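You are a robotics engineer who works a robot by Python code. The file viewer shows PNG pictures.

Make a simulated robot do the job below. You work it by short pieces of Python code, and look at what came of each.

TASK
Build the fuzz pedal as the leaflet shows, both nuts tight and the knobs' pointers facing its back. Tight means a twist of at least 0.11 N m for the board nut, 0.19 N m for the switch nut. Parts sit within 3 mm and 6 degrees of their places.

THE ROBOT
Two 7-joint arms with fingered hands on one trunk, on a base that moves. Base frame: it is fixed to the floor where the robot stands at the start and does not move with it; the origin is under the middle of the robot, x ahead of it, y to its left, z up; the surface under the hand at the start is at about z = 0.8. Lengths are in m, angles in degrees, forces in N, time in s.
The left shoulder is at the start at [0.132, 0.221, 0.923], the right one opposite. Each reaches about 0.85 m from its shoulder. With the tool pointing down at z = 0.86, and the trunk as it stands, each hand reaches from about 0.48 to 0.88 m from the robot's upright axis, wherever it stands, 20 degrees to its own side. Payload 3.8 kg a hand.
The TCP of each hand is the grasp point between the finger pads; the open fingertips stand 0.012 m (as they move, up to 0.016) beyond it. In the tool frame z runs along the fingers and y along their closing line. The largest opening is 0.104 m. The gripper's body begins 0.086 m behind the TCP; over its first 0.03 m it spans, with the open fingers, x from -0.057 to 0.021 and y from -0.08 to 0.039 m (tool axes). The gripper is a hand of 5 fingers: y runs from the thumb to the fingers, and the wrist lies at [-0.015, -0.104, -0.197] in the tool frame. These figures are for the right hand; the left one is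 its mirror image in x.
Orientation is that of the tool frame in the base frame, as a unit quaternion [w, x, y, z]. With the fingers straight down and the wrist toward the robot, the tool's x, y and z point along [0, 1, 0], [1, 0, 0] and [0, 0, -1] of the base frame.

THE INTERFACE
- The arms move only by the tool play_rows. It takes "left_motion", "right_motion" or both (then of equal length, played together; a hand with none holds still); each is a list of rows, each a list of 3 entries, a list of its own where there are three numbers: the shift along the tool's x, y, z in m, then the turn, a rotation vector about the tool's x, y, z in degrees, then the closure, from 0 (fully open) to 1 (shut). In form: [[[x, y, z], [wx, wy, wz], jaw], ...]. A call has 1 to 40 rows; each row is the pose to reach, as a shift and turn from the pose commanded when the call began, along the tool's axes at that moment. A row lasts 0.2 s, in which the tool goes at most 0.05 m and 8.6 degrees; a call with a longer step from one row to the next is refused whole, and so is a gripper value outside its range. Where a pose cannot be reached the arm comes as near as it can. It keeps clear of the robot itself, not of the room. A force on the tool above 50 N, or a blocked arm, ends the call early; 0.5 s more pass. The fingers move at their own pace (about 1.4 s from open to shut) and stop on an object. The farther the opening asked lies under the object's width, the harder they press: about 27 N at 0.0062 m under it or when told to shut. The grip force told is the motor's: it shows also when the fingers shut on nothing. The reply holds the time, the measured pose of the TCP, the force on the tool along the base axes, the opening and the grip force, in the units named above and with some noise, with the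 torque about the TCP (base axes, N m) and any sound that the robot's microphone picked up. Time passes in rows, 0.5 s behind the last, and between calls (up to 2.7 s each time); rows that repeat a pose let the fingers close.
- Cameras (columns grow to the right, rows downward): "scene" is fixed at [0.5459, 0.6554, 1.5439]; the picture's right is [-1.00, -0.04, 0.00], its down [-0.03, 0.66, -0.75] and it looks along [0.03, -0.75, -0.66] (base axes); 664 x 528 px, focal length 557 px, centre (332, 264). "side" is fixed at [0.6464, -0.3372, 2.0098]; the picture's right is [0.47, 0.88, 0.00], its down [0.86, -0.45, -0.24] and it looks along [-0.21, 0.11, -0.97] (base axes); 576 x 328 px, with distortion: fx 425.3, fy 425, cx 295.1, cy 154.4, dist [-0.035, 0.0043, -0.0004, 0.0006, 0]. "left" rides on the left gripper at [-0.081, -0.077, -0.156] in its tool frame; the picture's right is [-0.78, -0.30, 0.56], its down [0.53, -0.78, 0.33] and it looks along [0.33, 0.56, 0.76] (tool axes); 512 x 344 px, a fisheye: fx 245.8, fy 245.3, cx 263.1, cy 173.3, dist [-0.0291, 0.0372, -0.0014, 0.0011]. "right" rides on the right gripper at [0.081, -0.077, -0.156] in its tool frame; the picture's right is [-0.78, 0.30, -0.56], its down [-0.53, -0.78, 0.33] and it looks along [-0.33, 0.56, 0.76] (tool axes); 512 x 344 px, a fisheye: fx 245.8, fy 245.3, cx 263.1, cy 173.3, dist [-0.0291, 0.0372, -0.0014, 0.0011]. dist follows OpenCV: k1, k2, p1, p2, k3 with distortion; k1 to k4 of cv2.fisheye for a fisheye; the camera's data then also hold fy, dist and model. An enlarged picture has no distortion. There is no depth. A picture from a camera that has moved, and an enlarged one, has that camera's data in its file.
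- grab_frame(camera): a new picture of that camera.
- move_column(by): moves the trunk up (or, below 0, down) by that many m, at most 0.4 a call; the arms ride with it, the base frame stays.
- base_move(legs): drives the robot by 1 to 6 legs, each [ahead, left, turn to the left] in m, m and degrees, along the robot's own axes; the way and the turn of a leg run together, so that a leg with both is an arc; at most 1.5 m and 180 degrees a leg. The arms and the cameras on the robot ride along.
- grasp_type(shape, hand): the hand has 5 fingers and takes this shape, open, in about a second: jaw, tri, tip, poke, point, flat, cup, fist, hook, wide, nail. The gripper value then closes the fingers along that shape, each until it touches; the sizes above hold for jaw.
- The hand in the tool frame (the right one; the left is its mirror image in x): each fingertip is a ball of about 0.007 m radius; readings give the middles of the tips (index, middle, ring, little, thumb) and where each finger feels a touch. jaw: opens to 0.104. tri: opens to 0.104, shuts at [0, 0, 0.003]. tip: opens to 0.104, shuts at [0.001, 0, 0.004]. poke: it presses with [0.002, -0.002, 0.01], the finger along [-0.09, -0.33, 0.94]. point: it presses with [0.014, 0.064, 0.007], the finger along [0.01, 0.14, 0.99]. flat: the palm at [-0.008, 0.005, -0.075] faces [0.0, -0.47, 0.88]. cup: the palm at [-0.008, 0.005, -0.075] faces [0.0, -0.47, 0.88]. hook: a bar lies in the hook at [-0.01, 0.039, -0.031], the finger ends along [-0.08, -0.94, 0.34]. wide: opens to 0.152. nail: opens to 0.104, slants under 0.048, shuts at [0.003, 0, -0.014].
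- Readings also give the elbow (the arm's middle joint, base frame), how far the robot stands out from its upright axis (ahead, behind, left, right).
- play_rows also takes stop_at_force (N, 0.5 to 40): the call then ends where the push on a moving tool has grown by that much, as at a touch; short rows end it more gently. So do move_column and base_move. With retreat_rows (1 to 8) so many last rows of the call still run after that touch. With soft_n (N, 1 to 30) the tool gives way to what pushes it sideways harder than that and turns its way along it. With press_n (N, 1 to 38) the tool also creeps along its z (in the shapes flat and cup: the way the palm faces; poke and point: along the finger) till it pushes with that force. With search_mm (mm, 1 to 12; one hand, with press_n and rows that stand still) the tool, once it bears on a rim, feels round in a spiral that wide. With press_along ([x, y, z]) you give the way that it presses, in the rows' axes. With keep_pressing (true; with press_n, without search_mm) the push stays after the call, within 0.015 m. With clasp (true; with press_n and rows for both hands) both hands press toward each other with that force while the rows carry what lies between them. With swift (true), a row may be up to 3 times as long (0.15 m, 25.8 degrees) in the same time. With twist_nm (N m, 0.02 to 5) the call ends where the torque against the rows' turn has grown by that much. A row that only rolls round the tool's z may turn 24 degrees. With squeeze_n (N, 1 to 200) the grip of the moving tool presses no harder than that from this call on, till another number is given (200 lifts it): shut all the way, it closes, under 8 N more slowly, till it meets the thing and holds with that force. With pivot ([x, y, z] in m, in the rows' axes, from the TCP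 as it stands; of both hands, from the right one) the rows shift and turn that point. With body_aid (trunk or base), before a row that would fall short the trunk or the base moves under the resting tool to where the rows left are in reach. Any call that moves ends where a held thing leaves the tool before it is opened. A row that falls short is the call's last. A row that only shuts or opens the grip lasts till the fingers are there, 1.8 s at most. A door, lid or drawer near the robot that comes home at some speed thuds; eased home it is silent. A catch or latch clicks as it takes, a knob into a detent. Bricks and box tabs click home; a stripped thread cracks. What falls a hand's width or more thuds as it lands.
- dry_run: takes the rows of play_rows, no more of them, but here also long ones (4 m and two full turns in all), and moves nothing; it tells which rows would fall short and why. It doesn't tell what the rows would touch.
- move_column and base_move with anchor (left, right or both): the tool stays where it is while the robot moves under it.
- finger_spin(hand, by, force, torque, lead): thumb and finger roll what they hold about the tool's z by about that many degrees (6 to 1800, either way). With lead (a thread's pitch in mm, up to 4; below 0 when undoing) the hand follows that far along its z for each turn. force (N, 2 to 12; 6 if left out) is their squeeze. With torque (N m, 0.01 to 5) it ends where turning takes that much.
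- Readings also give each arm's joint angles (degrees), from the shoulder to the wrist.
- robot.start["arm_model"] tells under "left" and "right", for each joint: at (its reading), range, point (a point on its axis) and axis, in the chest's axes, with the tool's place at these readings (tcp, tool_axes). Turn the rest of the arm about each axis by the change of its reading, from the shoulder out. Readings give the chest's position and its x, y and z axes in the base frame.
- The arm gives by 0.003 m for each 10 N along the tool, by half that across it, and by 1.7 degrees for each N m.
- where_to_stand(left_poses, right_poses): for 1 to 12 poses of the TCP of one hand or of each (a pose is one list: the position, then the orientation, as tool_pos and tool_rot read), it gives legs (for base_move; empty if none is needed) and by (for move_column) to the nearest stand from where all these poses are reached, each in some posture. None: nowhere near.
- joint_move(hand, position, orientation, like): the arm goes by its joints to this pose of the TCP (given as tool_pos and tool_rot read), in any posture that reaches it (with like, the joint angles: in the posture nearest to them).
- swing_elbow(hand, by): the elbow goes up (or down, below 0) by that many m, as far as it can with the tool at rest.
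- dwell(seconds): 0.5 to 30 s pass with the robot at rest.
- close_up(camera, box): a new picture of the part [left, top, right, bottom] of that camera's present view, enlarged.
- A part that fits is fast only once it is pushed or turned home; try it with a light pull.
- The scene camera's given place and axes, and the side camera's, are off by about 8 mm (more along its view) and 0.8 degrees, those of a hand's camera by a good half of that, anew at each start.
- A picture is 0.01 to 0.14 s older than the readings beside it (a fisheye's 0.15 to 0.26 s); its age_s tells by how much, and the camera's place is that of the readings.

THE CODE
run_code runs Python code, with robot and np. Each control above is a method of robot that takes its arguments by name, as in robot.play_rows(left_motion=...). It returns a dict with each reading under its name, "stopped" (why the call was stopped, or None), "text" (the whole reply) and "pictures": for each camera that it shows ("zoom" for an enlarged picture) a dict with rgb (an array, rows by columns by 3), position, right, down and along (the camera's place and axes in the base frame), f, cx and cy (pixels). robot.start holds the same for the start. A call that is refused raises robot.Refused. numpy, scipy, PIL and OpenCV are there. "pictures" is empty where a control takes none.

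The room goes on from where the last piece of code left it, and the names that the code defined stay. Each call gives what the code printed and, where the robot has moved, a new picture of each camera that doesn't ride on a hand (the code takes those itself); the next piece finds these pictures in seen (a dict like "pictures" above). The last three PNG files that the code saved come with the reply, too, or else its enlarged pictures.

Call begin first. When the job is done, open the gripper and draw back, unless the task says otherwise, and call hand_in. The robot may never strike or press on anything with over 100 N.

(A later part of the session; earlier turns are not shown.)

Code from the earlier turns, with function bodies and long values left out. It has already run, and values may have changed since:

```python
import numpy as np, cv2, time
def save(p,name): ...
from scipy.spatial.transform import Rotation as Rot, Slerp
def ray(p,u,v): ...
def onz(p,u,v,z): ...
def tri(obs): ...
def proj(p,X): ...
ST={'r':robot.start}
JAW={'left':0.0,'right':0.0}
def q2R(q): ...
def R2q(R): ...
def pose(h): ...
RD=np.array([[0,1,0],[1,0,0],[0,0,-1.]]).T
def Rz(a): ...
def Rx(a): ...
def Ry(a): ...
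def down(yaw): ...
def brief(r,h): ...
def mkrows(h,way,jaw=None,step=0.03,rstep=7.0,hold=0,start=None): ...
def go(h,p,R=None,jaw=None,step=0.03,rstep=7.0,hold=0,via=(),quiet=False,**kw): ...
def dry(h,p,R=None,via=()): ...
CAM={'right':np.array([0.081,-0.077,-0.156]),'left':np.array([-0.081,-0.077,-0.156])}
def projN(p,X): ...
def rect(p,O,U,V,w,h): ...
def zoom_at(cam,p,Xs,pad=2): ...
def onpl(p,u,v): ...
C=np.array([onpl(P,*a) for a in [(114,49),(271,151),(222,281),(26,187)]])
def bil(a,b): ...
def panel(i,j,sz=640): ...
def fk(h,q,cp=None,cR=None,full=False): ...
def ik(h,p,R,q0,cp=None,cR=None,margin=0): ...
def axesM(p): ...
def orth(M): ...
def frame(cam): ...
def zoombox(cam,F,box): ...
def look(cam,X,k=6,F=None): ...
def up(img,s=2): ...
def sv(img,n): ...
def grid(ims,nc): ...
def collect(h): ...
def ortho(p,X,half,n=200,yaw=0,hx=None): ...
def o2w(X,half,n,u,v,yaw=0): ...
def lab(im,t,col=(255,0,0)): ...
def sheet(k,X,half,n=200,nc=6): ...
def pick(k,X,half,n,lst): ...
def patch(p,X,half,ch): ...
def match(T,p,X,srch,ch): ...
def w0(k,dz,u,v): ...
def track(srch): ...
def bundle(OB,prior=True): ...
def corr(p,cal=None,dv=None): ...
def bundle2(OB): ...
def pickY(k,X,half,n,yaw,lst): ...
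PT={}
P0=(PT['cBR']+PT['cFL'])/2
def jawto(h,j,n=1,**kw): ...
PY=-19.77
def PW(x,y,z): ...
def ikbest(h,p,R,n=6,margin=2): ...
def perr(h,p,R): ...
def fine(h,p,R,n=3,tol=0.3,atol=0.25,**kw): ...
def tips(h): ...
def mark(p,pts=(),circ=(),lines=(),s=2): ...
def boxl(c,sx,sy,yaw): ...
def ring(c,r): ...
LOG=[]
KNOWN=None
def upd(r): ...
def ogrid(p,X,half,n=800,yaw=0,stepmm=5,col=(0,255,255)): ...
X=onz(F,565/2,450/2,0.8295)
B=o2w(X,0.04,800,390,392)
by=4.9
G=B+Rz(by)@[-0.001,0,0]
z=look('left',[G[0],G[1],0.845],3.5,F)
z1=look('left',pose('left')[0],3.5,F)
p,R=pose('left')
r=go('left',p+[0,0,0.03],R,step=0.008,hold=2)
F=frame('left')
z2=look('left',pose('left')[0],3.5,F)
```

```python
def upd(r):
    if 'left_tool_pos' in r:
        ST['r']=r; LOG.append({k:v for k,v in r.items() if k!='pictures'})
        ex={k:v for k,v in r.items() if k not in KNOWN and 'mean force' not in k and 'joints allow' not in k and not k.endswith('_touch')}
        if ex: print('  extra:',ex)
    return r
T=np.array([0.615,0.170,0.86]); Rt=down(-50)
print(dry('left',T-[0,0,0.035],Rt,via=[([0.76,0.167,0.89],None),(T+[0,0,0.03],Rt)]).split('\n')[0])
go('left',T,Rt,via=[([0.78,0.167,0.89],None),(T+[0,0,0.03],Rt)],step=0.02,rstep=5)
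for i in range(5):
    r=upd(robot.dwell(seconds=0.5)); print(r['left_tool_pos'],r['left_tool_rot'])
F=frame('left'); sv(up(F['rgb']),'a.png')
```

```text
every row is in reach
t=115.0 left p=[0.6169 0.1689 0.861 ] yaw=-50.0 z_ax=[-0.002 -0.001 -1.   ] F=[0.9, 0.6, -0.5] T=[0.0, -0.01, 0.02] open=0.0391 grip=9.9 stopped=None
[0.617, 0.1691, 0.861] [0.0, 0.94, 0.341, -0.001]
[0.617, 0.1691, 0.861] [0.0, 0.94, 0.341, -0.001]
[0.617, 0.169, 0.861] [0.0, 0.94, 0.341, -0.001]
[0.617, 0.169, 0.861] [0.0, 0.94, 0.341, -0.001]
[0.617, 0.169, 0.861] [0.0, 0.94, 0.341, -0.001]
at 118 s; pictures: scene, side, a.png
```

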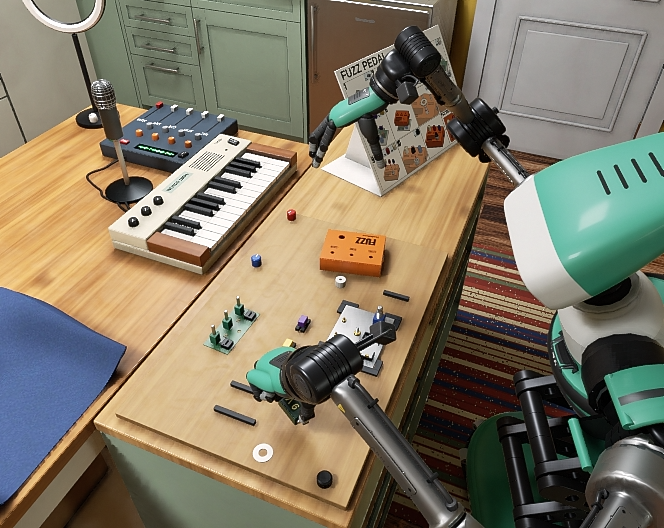

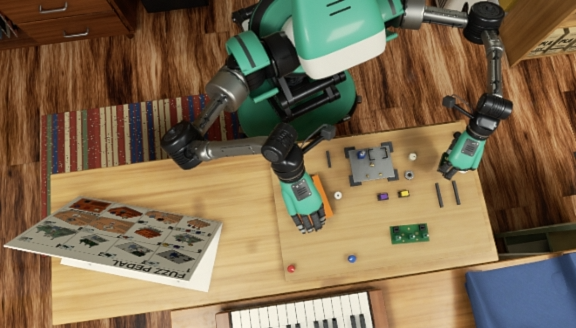

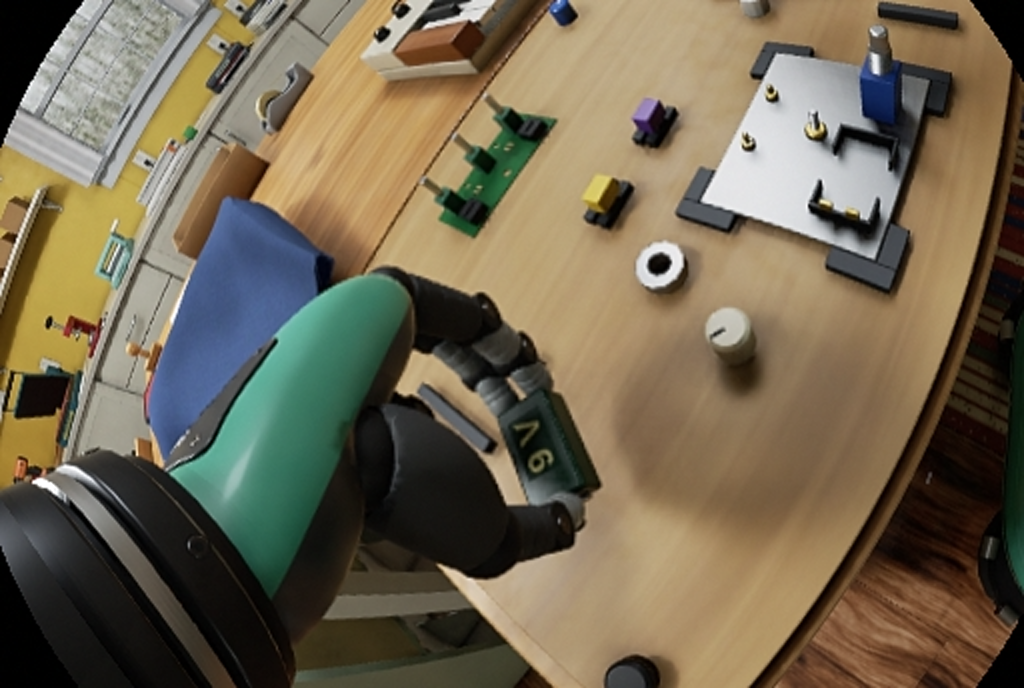

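```python
def rel(h,dw=(0,0,0),rw=(0,0,0),jaw=None,n=1,hold=0,quiet=False,**kw):
    """shift dw (base axes, m) and turn rw (base axes rotvec, deg) from the commanded pose"""
    p,R=pose(h); d=R.T@np.array(dw,float); w=R.T@np.array(rw,float)
    if jaw is not None: JAW[h]=jaw
    rows=[[(d*i/n).tolist(),(w*i/n).tolist(),float(JAW[h])] for i in range(1,n+1)]; rows+=[rows[-1]]*hold
    r=upd(robot.play_rows(**{h+'_motion':rows},**kw))
    if not quiet: brief(r,h)
    return r
r=rel('left',[0,0,-0.025],n=4)
r=rel('left',[0,0,-0.012],n=8,stop_at_force=3)
r=jawto('left',0.36,2); brief(r,'left')
r=rel('left',[0,0,0.05],n=5)
upd(robot.grasp_type(shape='tip',hand='left')); JAW['left']=0
go('left',[0.615,0.170,0.875],down(40),jaw=0.5,hold=2)
F=frame('left'); X=np.array([0.617,0.169,0.8295]); z=look('left',X,5,F); sv(ogrid(z,X,0.04,800,40),'a.png')
```

```text
t=118.7 left p=[0.6161 0.1706 0.8351] yaw=-50.1 z_ax=[-0.002 -0.001 -1.   ] F=[0.2, 0.4, -0.7] T=[0.02, 0.01, 0.0] open=0.0391 grip=10.2 stopped=None
  extra: {'stopped in row 8 (left hand)': "the force on the tool changed by as much as was asked; the commanded pose now lies on the row's line, as far along as the tool got"}
t=120.7 left p=[0.6158 0.1697 0.8295] yaw=-50.1 z_ax=[-0.003  0.001 -1.   ] F=[-0.4, 0.3, 0.2] T=[0.02, 0.0, 0.02] open=0.0387 grip=9.3 stopped=stopped in row 8 (left hand): the force on the tool changed by as much as was asked; the commanded pose now lies on the row's line, as far along as the tool got
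t=122.4 left p=[0.6158 0.1696 0.8293] yaw=-50.1 z_ax=[-0.002 -0.001 -1.   ] F=[0.0, -0.7, 0.2] T=[-0.01, -0.02, 0.02] open=0.0671 grip=0.0 stopped=None
t=123.9 left p=[0.616  0.1709 0.8786] yaw=-50.2 z_ax=[-0.003  0.001 -1.   ] F=[0.4, 0.4, 0.0] T=[0.0, 0.01, 0.01] open=0.0671 grip=0.1 stopped=None
t=128.4 left p=[0.6146 0.1698 0.8757] yaw=40.1 z_ax=[ 0.001 -0.003 -1.   ] F=[1.4, -0.7, -0.6] T=[0.01, -0.02, 0.0] open=0.0514 grip=0.1 stopped=None
at 128 s; pictures: scene, side, a.png
```

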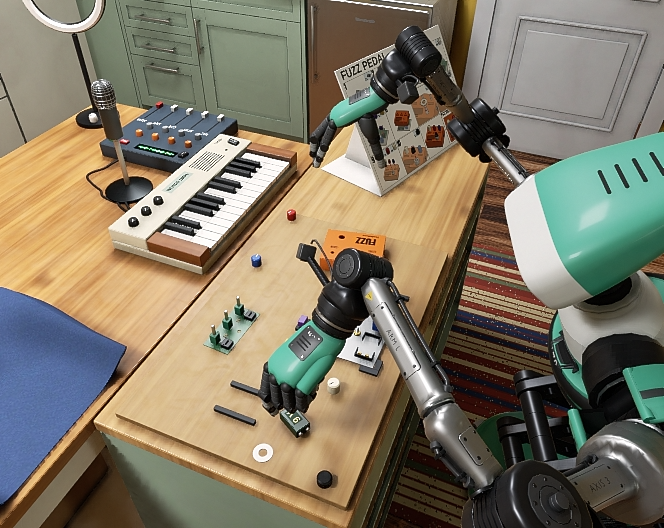

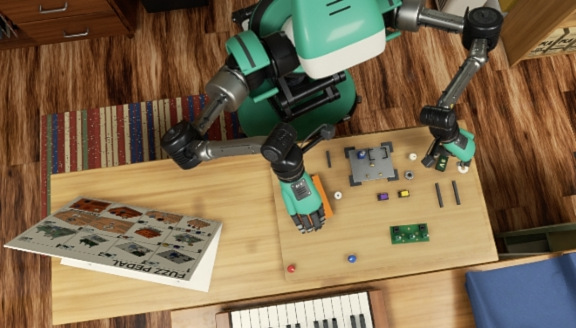

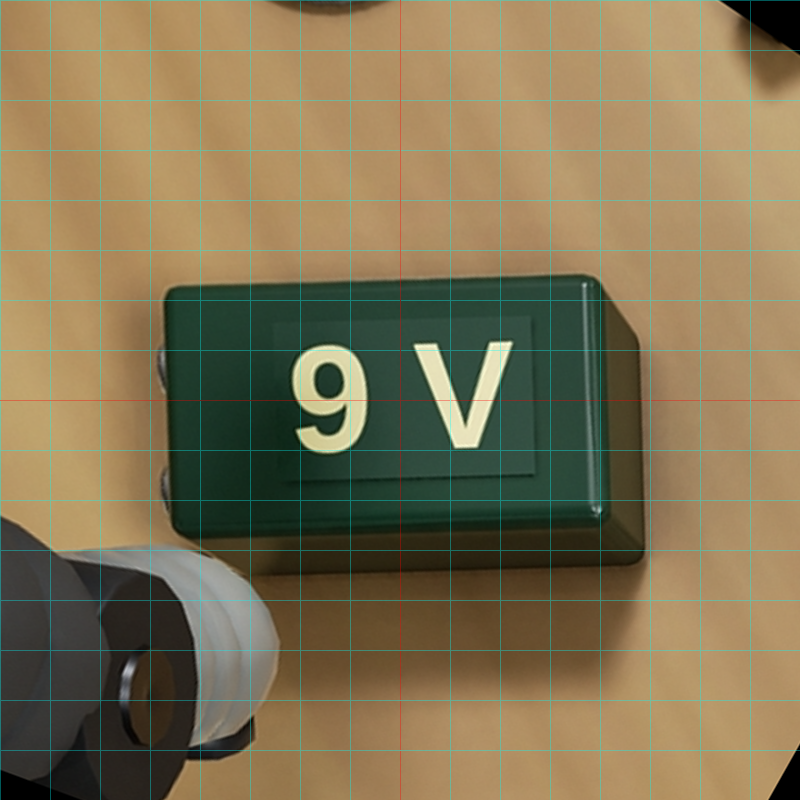

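```python
def fine(h,p,R,n=4,tol=0.5,atol=0.3,gain=0.5,quiet=False,**kw):
    p=np.array(p,float)
    for i in range(n):
        e,a=perr(h,p,R)
        if e<tol and a<atol: break
        pp,RR=pose(h); g=gain if e<2.5 else 1-1.0/e
        rw=np.degrees(Rot.from_matrix(R@RR.T).as_rotvec())
        r=rel(h,(p-pp)*g,rw*0.8,n=max(1,int(e/20)+1,int(a/6)+1),hold=1,quiet=True,**kw)
        if r['stopped']: break
    if not quiet: print('  fine',i,'err',((pose(h)[0]-p)*1000).round(1),round(perr(h,p,R)[1],2)); 
    return ST['r']
G=o2w(X,0.04,800,370,405,40); print(G); Rg=down(41.6)
go('left',[G[0],G[1],0.845],Rg,jaw=0.58,step=0.01,hold=1); fine('left',[G[0],G[1],0.845],Rg)
r=rel('left',[0,0,-0.0165],n=4,hold=1,stop_at_force=4); fine('left',[G[0],G[1],0.828],Rg)
r=jawto('left',1.0,4,squeeze_n=12); brief(r,'left'); print(r['left_fingertips'],r.get('left_touch'))
F=frame('left'); z1=look('left',pose('left')[0],5,F); GR=pose('left')
sv(ogrid(z1,G,0.04,800,41.6),'a.png')
r=rel('left',[0,0,0.04],n=5,hold=2)
F=frame('left'); z2=look('left',pose('left')[0],5,F)
sv(np.hstack([z1['rgb'],z2['rgb']]),'b.png')
```

```text
[0.6147 0.1709 0.8295]
t=129.7 left p=[0.6138 0.1709 0.8446] yaw=41.6 z_ax=[-0.002 -0.005 -1.   ] F=[0.2, 0.0, -0.4] T=[-0.06, 0.0, -0.03] open=0.0418 grip=0.0 stopped=None
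  fine 3 err [-0.1 -0.5  0. ] 0.36
t=133.6 left p=[0.6143 0.1706 0.8287] yaw=41.6 z_ax=[-0.006  0.001 -1.   ] F=[0.1, 1.1, -0.5] T=[0.05, -0.01, 0.02] open=0.0422 grip=0.0 stopped=None
  fine 3 err [1.1 0.8 0.2] 0.31
t=138.0 left p=[0.6158 0.1717 0.828 ] yaw=41.4 z_ax=[-0.003 -0.003 -1.   ] F=[1.2, -0.3, -0.8] T=[-0.01, 0.01, -0.01] open=0.0215 grip=12.4 stopped=None
[[0.0007, 0.016, 0.0048], [0.0079, -0.003, -0.0573], [0.0245, -0.0061, -0.0644], [0.0358, -0.007, -0.069], [-0.0003, -0.0187, 0.003]] [[0.0001, 0.0121, 0.0036], None, None, None, [-0.0007, -0.0136, 0.0029]]
t=139.5 left p=[0.6154 0.1714 0.869 ] yaw=41.4 z_ax=[-0.003 -0.003 -1.   ] F=[1.3, 0.8, -1.4] T=[0.01, 0.01, 0.0] open=0.0215 grip=11.9 stopped=None
at 140 s; pictures: scene, side, a.png, b.png
```

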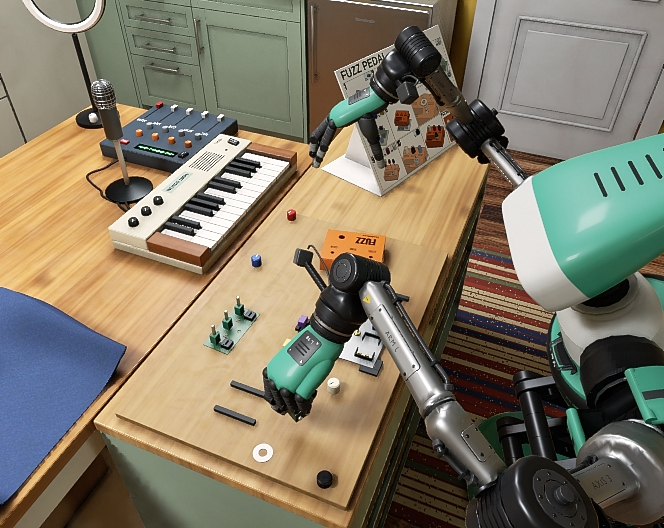

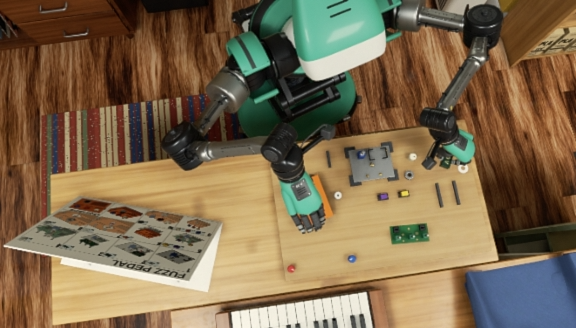

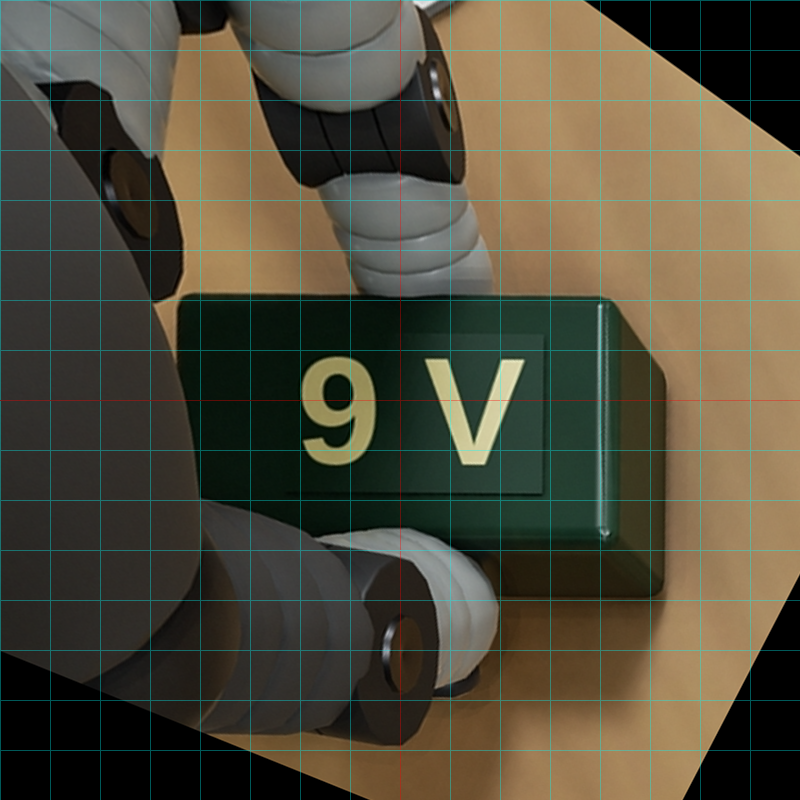

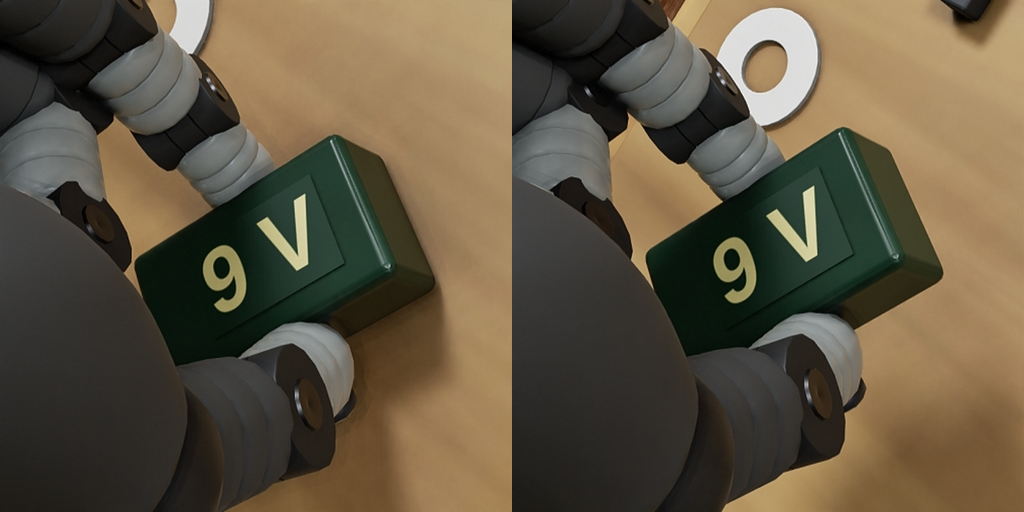

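```python
SG={'right':1,'left':-1}
def camtool(h):
    s=SG[h]; M=np.array([[-0.78,0.30*s,-0.56*s],[-0.53*s,-0.78,0.33],[-0.33*s,0.56,0.76]]).T
    return orth(M)
def spheres(h,p,R):
    s=SG[h]; L=[((0,0,-0.005),0.022),((-0.02,0.02,-0.045),0.04),((-0.015,-0.025,-0.09),0.05),((-0.015,-0.07,-0.15),0.05),((-0.015,-0.104,-0.197),0.07),((0.081,-0.077,-0.156),0.04),((0.05,-0.10,-0.19),0.04)]
    return [(p+R@np.array([c[0]*s,c[1],c[2]]),r) for c,r in L]
def clear(A,B): return min(np.linalg.norm(a-b)-ra-rb for a,ra in A for b,rb in B)
LN=np.cross(C[1]-C[0],C[3]-C[0]); LN/=np.linalg.norm(LN); LN*=-np.sign(LN[0])
def leafdist(x):
    return min(np.linalg.norm(x-bil(a,b)) for a in (0,.25,.5,.75,1) for b in (0,.25,.5,.75,1))
def obs_search(h,target,az,el,dist,others,zmin=0.875,N=3000,top=25,seed=0):
    rng=np.random.default_rng(seed); target=np.array(target); Mc=camtool(h); s=SG[h]; out=[]
    for k in range(N):
        a=np.radians(rng.uniform(*az)); e=np.radians(rng.uniform(*el)); d=rng.uniform(*dist)
        cam=target+d*np.array([np.cos(e)*np.cos(a),np.cos(e)*np.sin(a),np.sin(e)])
        R=Rz(s*rng.uniform(-40,90))@Ry(-rng.uniform(-10,70))@Rx(rng.uniform(-45,45))@RD
        c=Mc.T@R.T@(target-cam); t=np.arctan2(np.hypot(c[0],c[1]),c[2]); uv=245.8*t*c[:2]/np.hypot(c[0],c[1]); uv[0]*=s
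        if not(abs(uv[1])<125 and np.hypot(*uv)<205 and (uv[0]<-85 or (uv[1]<-85 and uv[0]<60))): continue
        p=cam-R@CAM[h]; sp=spheres(h,p,R)
        if min(c[2]-r for c,r in sp)<zmin: continue
        cl=min(clear(sp,o) for o in others)
        if cl<0.035: continue
        out.append((d-0.3*min(cl,0.08)+0.0003*np.hypot(*uv),p,R,cam,uv,cl))
    out.sort(key=lambda x:x[0]); res=[]; q0=np.array(ST['r'][h+'_joint angles'])
    for o in out[:top]:
        q,e=ik(h,o[1],o[2],q0,margin=6)
        if e<1:
            pts=fk(h,q,full=True)[2]
            if min(leafdist(pts[i]) for i in (3,4,5))>0.14 and min(x[2] for x in pts[3:])>0.91: res.append((o,q))
        if len(res)>=4: break
    for o,q in res: print('cam',o[3].round(3),'tcp',o[1].round(3),'z',o[2][:,2].round(2),'uv',o[4].round(),'clear',round(o[5],3),'q',q.round())
    return res
oth=[spheres('left',PW(-25,22,z),down(PY)) for z in (15,70)]+[spheres('left',PW(26,0,z),down(PY)) for z in (20,70)]
res=obs_search('right',PW(0,10,10),(-90,-55),(22,38),(0.22,0.34),oth,N=12000)
```

```text
cam [ 0.526 -0.183  0.947] tcp [ 0.665 -0.056  0.914] z [ 0.42  0.58 -0.7 ] uv [-195.  -46.] clear 0.04 q [ 161.   45. -132.   94. -155.  -35. -112.]
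cam [ 0.577 -0.183  0.942] tcp [ 0.664 -0.017  0.903] z [ 0.04  0.77 -0.64] uv [-192.   19.] clear 0.036 q [ 143.   35. -121.   73. -153.  -58. -100.]
cam [ 0.59  -0.167  0.969] tcp [ 0.672 -0.007  0.9  ] z [ 0.01  0.65 -0.76] uv [-192.    9.] clear 0.042 q [ 151.   25. -135.   66. -149.  -64.  -96.]
cam [ 0.525 -0.228  0.953] tcp [ 0.629 -0.077  0.897] z [ 0.14  0.67 -0.73] uv [-140.   -5.] clear 0.035 q [ 158.   47. -134.   89. -158.  -52. -100.]
at 140 s; pictures: none, as the robot has not moved
```

```python
r=rel('left',[0,0,0.04],n=3)
r=upd(robot.move_column(by=0.08,anchor='both')); brief(r,'left'); print(r['chest position'],r['right_joint angles'])
upd(robot.grasp_type(shape='tip',hand='right')); jawto('right',0.8)
import inspect
src_cl=0.06
def obs_search(h,target,az,el,dist,others,zmin=0.875,N=12000,top=25,seed=0,mincl=0.06):
    rng=np.random.default_rng(seed); target=np.array(target); Mc=camtool(h); s=SG[h]; out=[]
    for k in range(N):
        a=np.radians(rng.uniform(*az)); e=np.radians(rng.uniform(*el)); d=rng.uniform(*dist)
        cam=target+d*np.array([np.cos(e)*np.cos(a),np.cos(e)*np.sin(a),np.sin(e)])
        R=Rz(s*rng.uniform(-40,90))@Ry(-rng.uniform(-10,70))@Rx(rng.uniform(-45,45))@RD
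        c=Mc.T@R.T@(target-cam); t=np.arctan2(np.hypot(c[0],c[1]),c[2]); uv=245.8*t*c[:2]/np.hypot(c[0],c[1]); uv[0]*=s
        if not(abs(uv[1])<125 and np.hypot(*uv)<200 and (uv[0]<-85 or (uv[1]<-85 and uv[0]<60))): continue
        p=cam-R@CAM[h]; sp=spheres(h,p,R)
        if min(c[2]-r for c,r in sp)<zmin: continue
        cl=min(clear(sp,o) for o in others)
        if cl<mincl: continue
        out.append((d-0.3*min(cl,0.09)+0.0003*np.hypot(*uv),p,R,cam,uv,cl))
    out.sort(key=lambda x:x[0]); res=[]; q0=np.array(ST['r'][h+'_joint angles'])
    for o in out[:top]:
        q,e=ik(h,o[1],o[2],q0,margin=8)
        if e<1:
            pts=fk(h,q,full=True)[2]
            if min(leafdist(pts[i]) for i in (3,4,5))>0.14 and min(x[2] for x in pts[3:])>0.91: res.append((o,q))
        if len(res)>=4: break
    for o,q in res: print('cam',o[3].round(3),'tcp',o[1].round(3),'z',o[2][:,2].round(2),'uv',o[4].round(),'clear',round(o[5],3),'q',q.round(),'elbow',fk(h,q,full=True)[2][3].round(2))
    return res
res=obs_search('right',PW(0,10,10),(-90,-55),(22,38),(0.24,0.36),oth,N=25000)
```

```text
t=140.5 left p=[0.6149 0.1711 0.9092] yaw=41.4 z_ax=[-0.003 -0.003 -1.   ] F=[0.1, 0.1, 0.2] T=[0.0, 0.04, -0.01] open=0.0215 grip=12.2 stopped=None
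t=142.4 left p=[0.6154 0.1705 0.9078] yaw=41.3 z_ax=[-0.005 -0.002 -1.   ] F=[-0.1, -0.8, -0.5] T=[-0.04, 0.01, 0.01] open=0.0215 grip=12.3 stopped=None
[0.0537, 0.0111, 1.0183] [125.4, 63.5, -74.6, 107.5, -98.3, 89.7, -137.1]
cam [ 0.568 -0.196  0.984] tcp [ 0.685 -0.073  0.894] z [ 0.12  0.55 -0.83] uv [-197.  -16.] clear 0.073 q [ 133.   31. -136.   66. -155.  -50.  -97.] elbow [ 0.34 -0.36  1.09]
cam [ 0.525 -0.231  0.956] tcp [ 0.655 -0.094  0.922] z [ 0.24  0.76 -0.6 ] uv [-194.   26.] clear 0.063 q [ 124.   48. -122.   80. -149.  -47. -113.] elbow [ 0.31 -0.42  1.05]
cam [ 0.536 -0.211  0.989] tcp [ 0.666 -0.093  0.912] z [ 0.17  0.65 -0.74] uv [-196.   24.] clear 0.071 q [ 136.   42. -135.   80. -149.  -42. -100.] elbow [ 0.31 -0.4   1.09]
cam [ 0.53  -0.238  0.966] tcp [ 0.659 -0.108  0.907] z [ 0.16  0.75 -0.64] uv [-189.   31.] clear 0.078 q [ 125.   48. -124.   80. -151.  -45. -101.] elbow [ 0.3  -0.43  1.05]
at 146 s; pictures: scene, side
```

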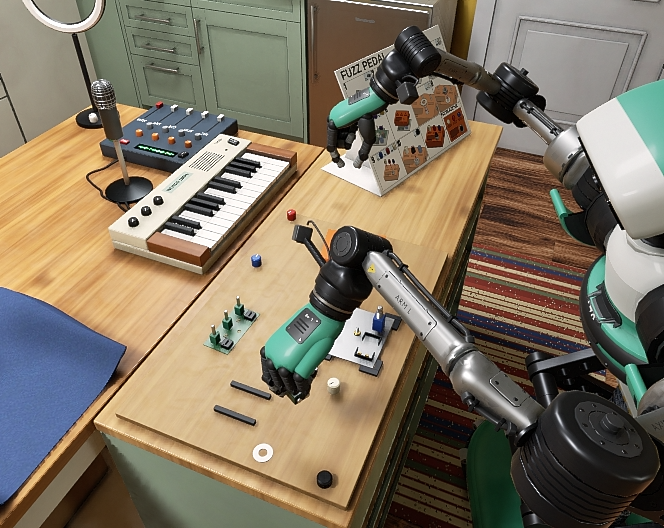

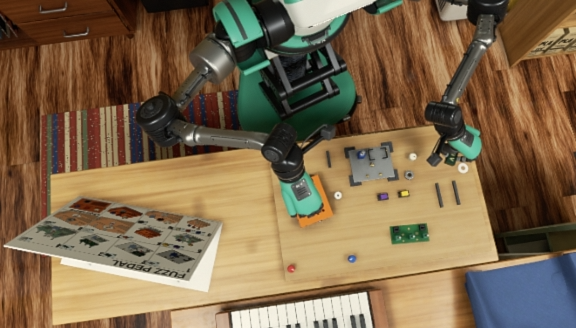

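```python
o=res[3][0]; OBS=(o[1],o[2]); print(OBS[1].round(2),OBS[0]+OBS[1]@np.array([-0.015,-0.104,-0.197]))
t=dry('right',OBS[0],OBS[1],via=[(OBS[0]+[0,-0.03,0.08],OBS[1])]); print(t)
if t.startswith('every'):
    r=go('right',OBS[0]+[0,-0.03,0.08],OBS[1],rstep=5,hold=2); print(r['right_joint angles'],r['right_elbow'])
```

```text
[[-0.91  0.38  0.16]
 [ 0.37  0.55  0.75]
 [ 0.2   0.74 -0.64]] [ 0.6007 -0.3184  0.9537]
right hand would fall short: row 3, 4, 5 (row 3: joint 7 at its end (1 is at the shoulder); short by 0.031 m and 15.0 degrees; another posture of the arm reaches the last pose; with body_aid the robot looks for a place from which the rows are in reach)
right fingertips at the last pose, as now bent (base frame): [[0.664, -0.097, 0.916], [0.658, -0.149, 0.932], [0.67, -0.162, 0.932], [0.679, -0.172, 0.934], [0.653, -0.116, 0.893]]
at 146 s; pictures: scene, side
```

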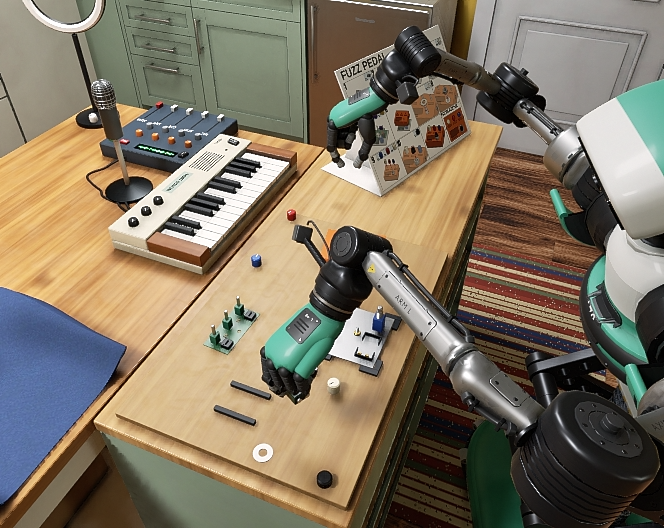

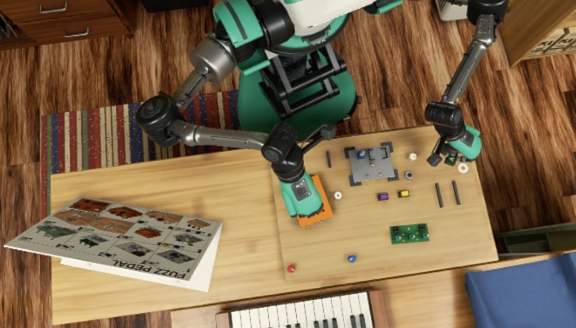

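```python
def jcheck(h,q1):
    q0=np.array(ST['r'][h+'_joint angles']); oh='left' if h=='right' else 'right'; so=spheres(oh,*pose(oh))
    for s in np.linspace(0,1,7):
        p,R,pts=fk(h,q0+(q1-q0)*s,full=True); sp=spheres(h,p,R)
        print(round(s,2),p.round(3),'low',round(min(c[2]-r for c,r in sp),3),'leaf',round(min(leafdist(c)-r for c,r in sp+[(pts[3],0.07)]),3),'other',round(clear(sp,so),3))
ph=OBS[0]+[0,-0.03,0.12]
q1,e=ik('right',ph,OBS[1],res[3][1],margin=5); print(q1.round(),e); jcheck('right',q1)
```

```text
[ 140.   50. -127.   77. -158.  -49.  -84.] 5.731502742838387e-05
0.0 [ 0.558 -0.254  1.012] low 0.995 leaf 0.204 other 0.189
0.17 [ 0.649 -0.234  1.033] low 1.016 leaf 0.206 other 0.177
0.33 [ 0.714 -0.216  1.065] low 1.047 leaf 0.209 other 0.177
0.5 [ 0.745 -0.192  1.092] low 1.064 leaf 0.211 other 0.18
0.67 [ 0.743 -0.162  1.098] low 1.04 leaf 0.188 other 0.19
0.83 [ 0.712 -0.138  1.075] low 1.019 leaf 0.162 other 0.163
1.0 [ 0.659 -0.138  1.027] low 1.004 leaf 0.135 other 0.147
at 146 s; pictures: none, as the robot has not moved
```

```python
r=upd(robot.joint_move(hand='right',position=ph.tolist(),orientation=R2q(OBS[1]),like=q1.tolist())); brief(r,'right'); print(r['right_joint angles'])
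t=dry('right',*OBS); print(t.split('\n')[0])
if t.startswith('every'):
    r=go('right',*OBS,step=0.02,hold=2); print(r['right_joint angles'],r['right_elbow'])
F=frame('right'); sv(up(F['rgb']),'a.png')
z=look('right',PW(0,0,10),3.5,F)
plate=boxl(PW(0,0,0),0.0935,0.1195,PY)
sv(mark(z,pts=[PT[k] for k in PT],lines=[plate]),'b.png')
```

```text
t=149.7 right p=[ 0.6577 -0.1381  1.0262] yaw=55.6 z_ax=[ 0.164  0.746 -0.645] F=[0.8, -0.4, 0.6] T=[0.01, 0.01, 0.01] open=0.021 grip=0.0 stopped=None
[140.4, 48.9, -128.5, 73.9, -155.8, -52.4, -84.2]
every row is in reach
t=151.7 right p=[ 0.6585 -0.1084  0.9066] yaw=55.6 z_ax=[ 0.164  0.746 -0.645] F=[-0.7, -0.9, 0.1] T=[0.03, -0.01, 0.0] open=0.021 grip=0.2 stopped=None
[124.6, 48.4, -123.4, 77.0, -152.0, -47.5, -100.0] [0.3072, -0.4273, 1.0412]
at 152 s; pictures: scene, side, a.png, b.png
```

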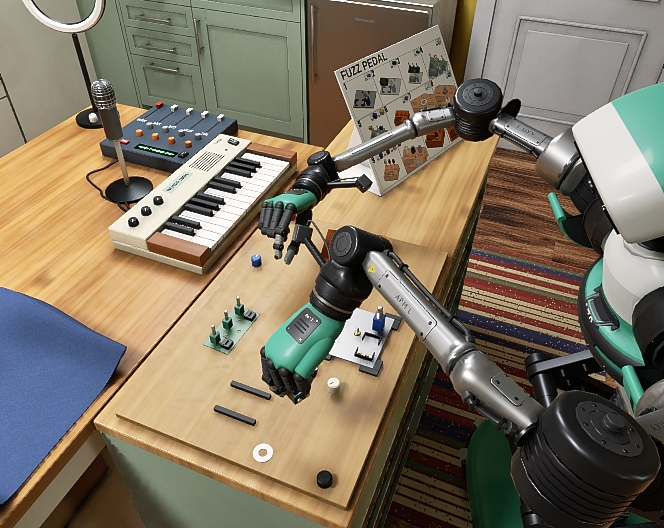

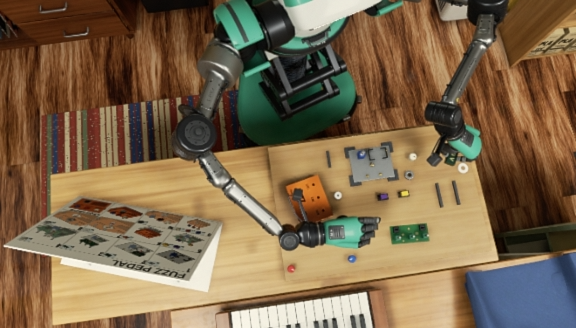

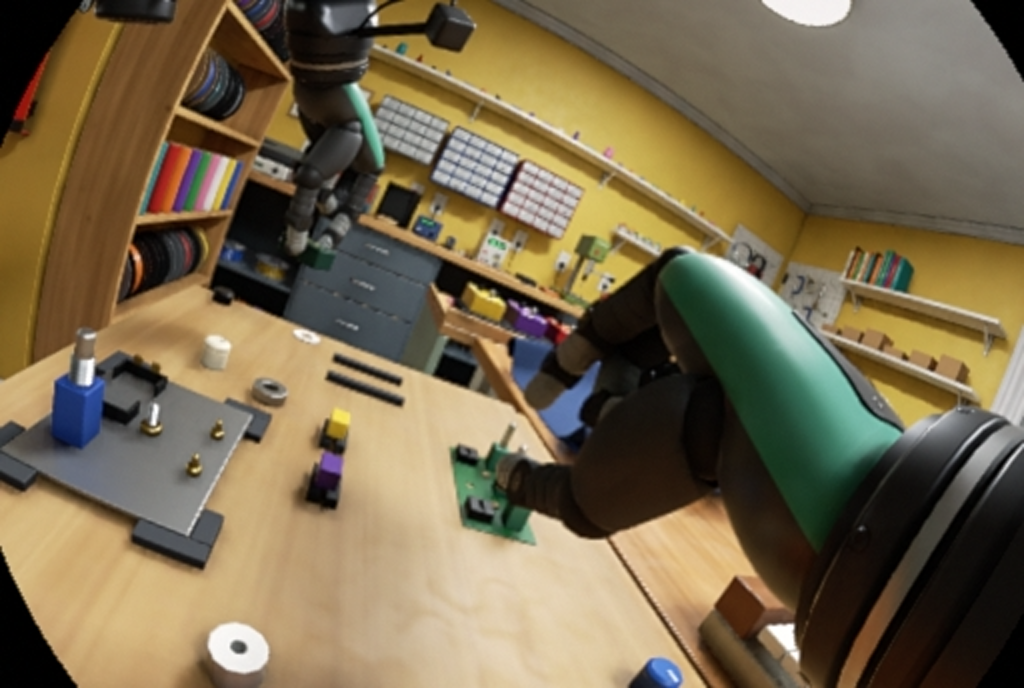

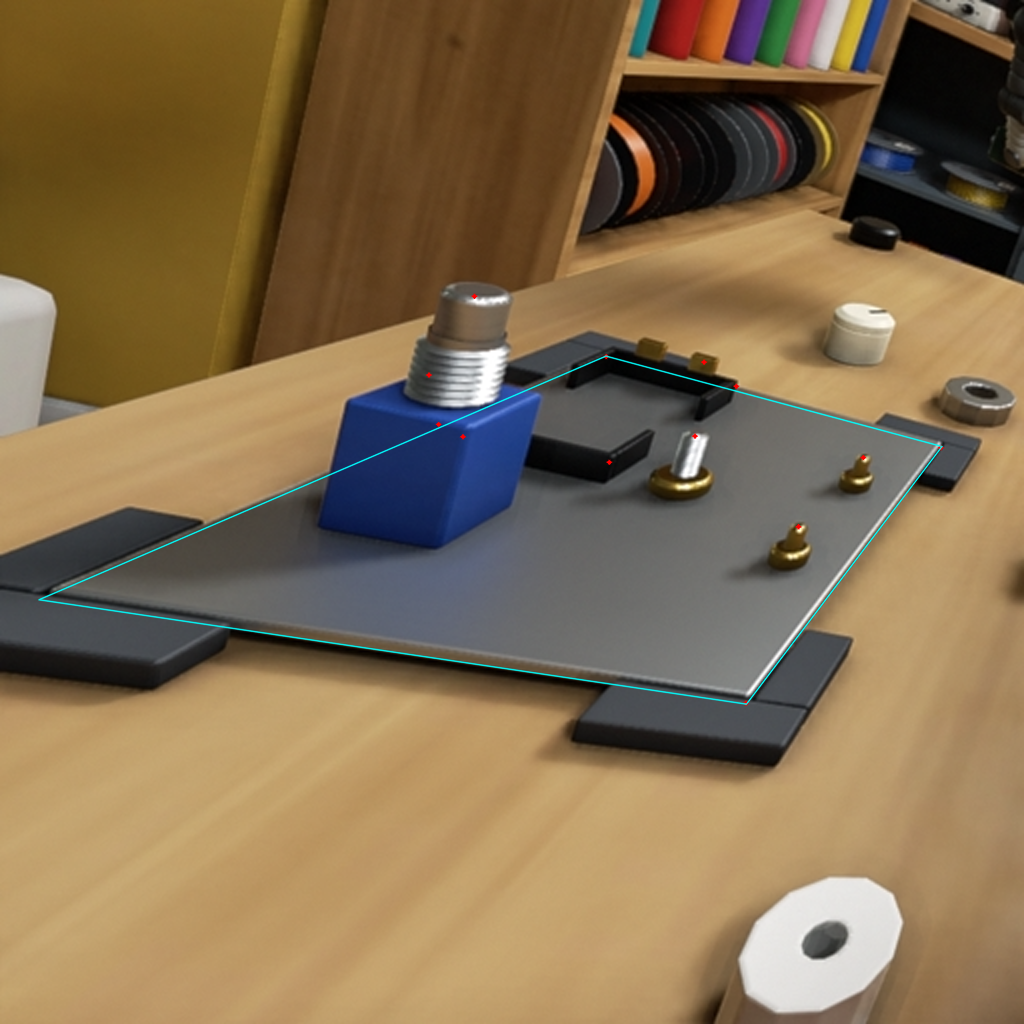

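```python
def vaxes(p,X):
    d=np.array(X)-p['position']; d/=np.linalg.norm(d); r=np.cross(d,[0,0,1.]); r/=np.linalg.norm(r); dn=np.cross(d,r); return r,dn,d
def virt(p,X,half,n=700):
    """virtual upright pinhole aimed at X; spans +-half m at X"""
    r,dn,d=vaxes(p,X); X=np.array(X); D=np.linalg.norm(X-p['position'])
    im=rect(p,X-half*r-half*dn,2*half*r,2*half*dn,n,n)
    return {'rgb':im,'position':p['position'],'right':r,'down':dn,'along':d,'f':n/2/half*D,'cx':n/2-.5,'cy':n/2-.5}
def view(cam,X,half,n=700,F=None):
    F=F or frame(cam); X=np.array(X,float); r,dn,d=vaxes(F,X); H,W=F['rgb'].shape[:2]
    uv=projN(F,np.array([X+half*(a*r+b*dn) for a in(-1,1) for b in(-1,1)])); c=(uv.max(0)+uv.min(0))/2; e=(uv.max(0)-uv.min(0)).max()/2
    e=max(e,W/12*0.7)
    z=zoombox(cam,F,[max(0,c[0]-e),max(0,c[1]-e),min(W,c[0]+e),min(H,c[1]+e)])
    v=virt(z,X,half,n); v['src']=z; return v
def vline(X,a=-0.02,b=0.04): return [np.array(X)+[0,0,a],np.array(X)+[0,0,b]]
Bc=o2w(G,0.04,800,398,420,41.6); loc=GR[1].T@(Bc-GR[0])+[0,0.0007,0]; print('battery top centre in tool',loc*1000)
Rp=down(PY); tgt=PW(-25,20.5,17.5)-Rp@loc; print(tgt)
go('left',tgt+[0,0,0.022],Rp,via=[([0.56,0.09,0.92],down(10)),(tgt+[0,0,0.07],Rp)],step=0.02,rstep=5,hold=1); fine('left',tgt+[0,0,0.02],Rp)
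def batviews():
    p,R=pose('left'); c=p+R@loc; yw=np.degrees(np.arctan2(R[1,1],R[0,1]))
    L=[boxl(c,0.026,0.045,yw),boxl(c-[0,0,0.0175],0.026,0.045,yw),boxl(PW(-25,22,8),0.031,0.053,PY)]
    a=view('left',PW(-25,15,18),0.045,800); b=view('right',PW(-20,22,18),0.045,800)
    sv(np.hstack([mark(a,lines=L,s=1),mark(b,lines=L,s=1)]),'a.png'); return a,b
a,b=batviews()
```

```text
battery top centre in tool [ 0.2889 -2.7202 -1.4847]
[0.5065 0.0191 0.8336]
t=155.4 left p=[0.5075 0.0199 0.8568] yaw=-20.0 z_ax=[-0.002  0.003 -1.   ] F=[-0.8, -0.4, -1.1] T=[0.0, 0.02, -0.01] open=0.0215 grip=12.2 stopped=None
  fine 3 err [ 0.   0.7 -0.5] 0.18
at 158 s; pictures: scene, side, a.png
```

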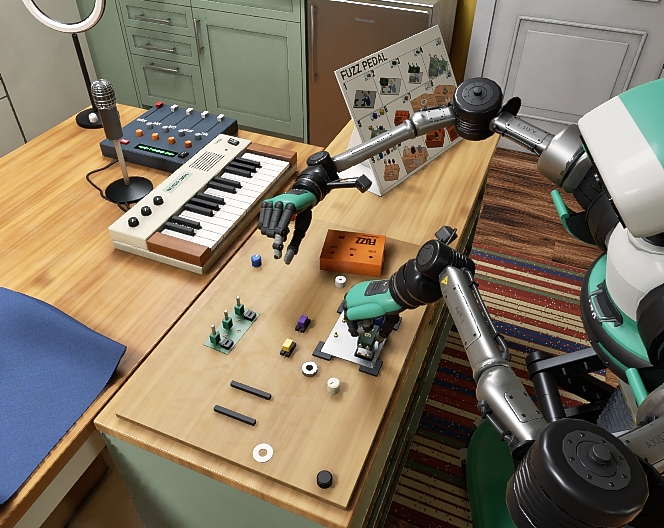

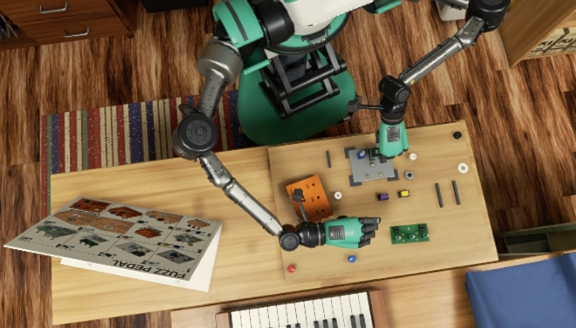

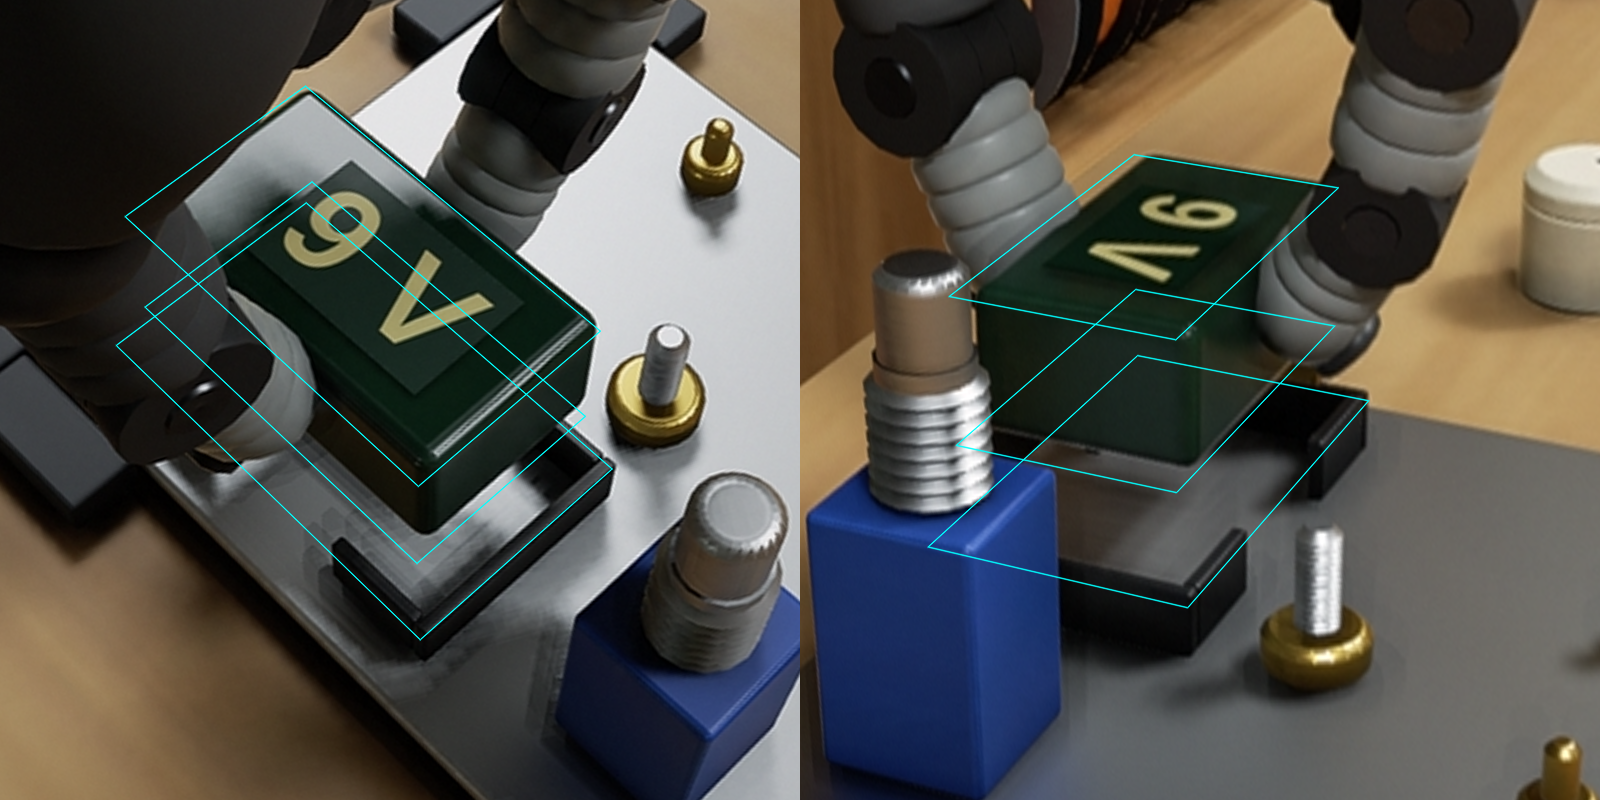

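```python
LM={'stud':PW(3,0,17.6),'sw':PW(-26,-28,52.4),'pinL':PW(35,19,12.3),'pinR':PW(35,-19,12.3)}
def WP(X): return (Rz(-PY)@(np.array(X)-P0))*1000
def reg(v,lst,show=True):
    e=np.array([np.array(uv)-proj(v,LM[k] if isinstance(k,str) else k) for k,uv in lst]); m=e.mean(0)
    if show: print('  reg',e.round(1).tolist())
    q=dict(v); q['cx']=v['cx']+m[0]; q['cy']=v['cy']+m[1]; return q
ra=reg(a,[('stud',(673,339)),('sw',(737,509)),('pinL',(720,124))]); rb=reg(b,[('stud',(518,531)),('sw',(121,266)),('pinR',(762,741))])
for n,ua,ub in [('BR top',(583,325),(388,331)),('FR top',(421,461),(180,288)),('BL top',(311,95),(528,186)),('9 centre',(343,217),(403,214)),('V tip',(398,332),(296,249)),('holder BR',(610,466),(395,593))]:
    X,e=tri([(ra,*ua),(rb,*ub)]); print(n,WP(X).round(1),e)
```

```text
reg [[7.4, 1.2], [5.8, -4.6], [1.8, 1.1]]
  reg [[1.5, -0.7], [5.8, -7.1], [1.6, -2.9]]
BR top [-12.6   1.2  36.1] [0.0003, 0.0003]
FR top [-36.2   0.9  36.8] [0.0002, 0.0002]
BL top [-13.3  42.4  37.1] [0.0001, 0.0001]
9 centre [-22.3  27.3  37.7] [0.0, 0.0]
V tip [-28.3  12.6  38.2] [0.0, 0.0]
holder BR [-9.7 -3.6  8.5] [0.0004, 0.0004]
at 158 s; pictures: none, as the robot has not moved
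```

```python
def PD(x,y,z): return Rz(PY)@np.array([x,y,z])/1000
p,R=pose('left'); T=p+PD(-0.5,-1.0,-10)
rel('left',T-p,n=4,hold=1,stop_at_force=3); fine('left',T,R,tol=0.4)
def batviews():
    a=view('left',PW(-25,15,18),0.045,800); b=view('right',PW(-20,22,18),0.045,800)
    sv(np.hstack([a['rgb'],b['rgb']]),'a.png'); return a,b
a,b=batviews()
```

```text
t=159.3 left p=[0.5059 0.0176 0.8417] yaw=-19.6 z_ax=[ 0.001 -0.002 -1.   ] F=[0.1, -0.4, -0.3] T=[-0.02, -0.01, 0.0] open=0.0215 grip=11.7 stopped=None
  fine 3 err [-0.3 -0.5 -0.4] 0.0
at 161 s; pictures: scene, side, a.png
```

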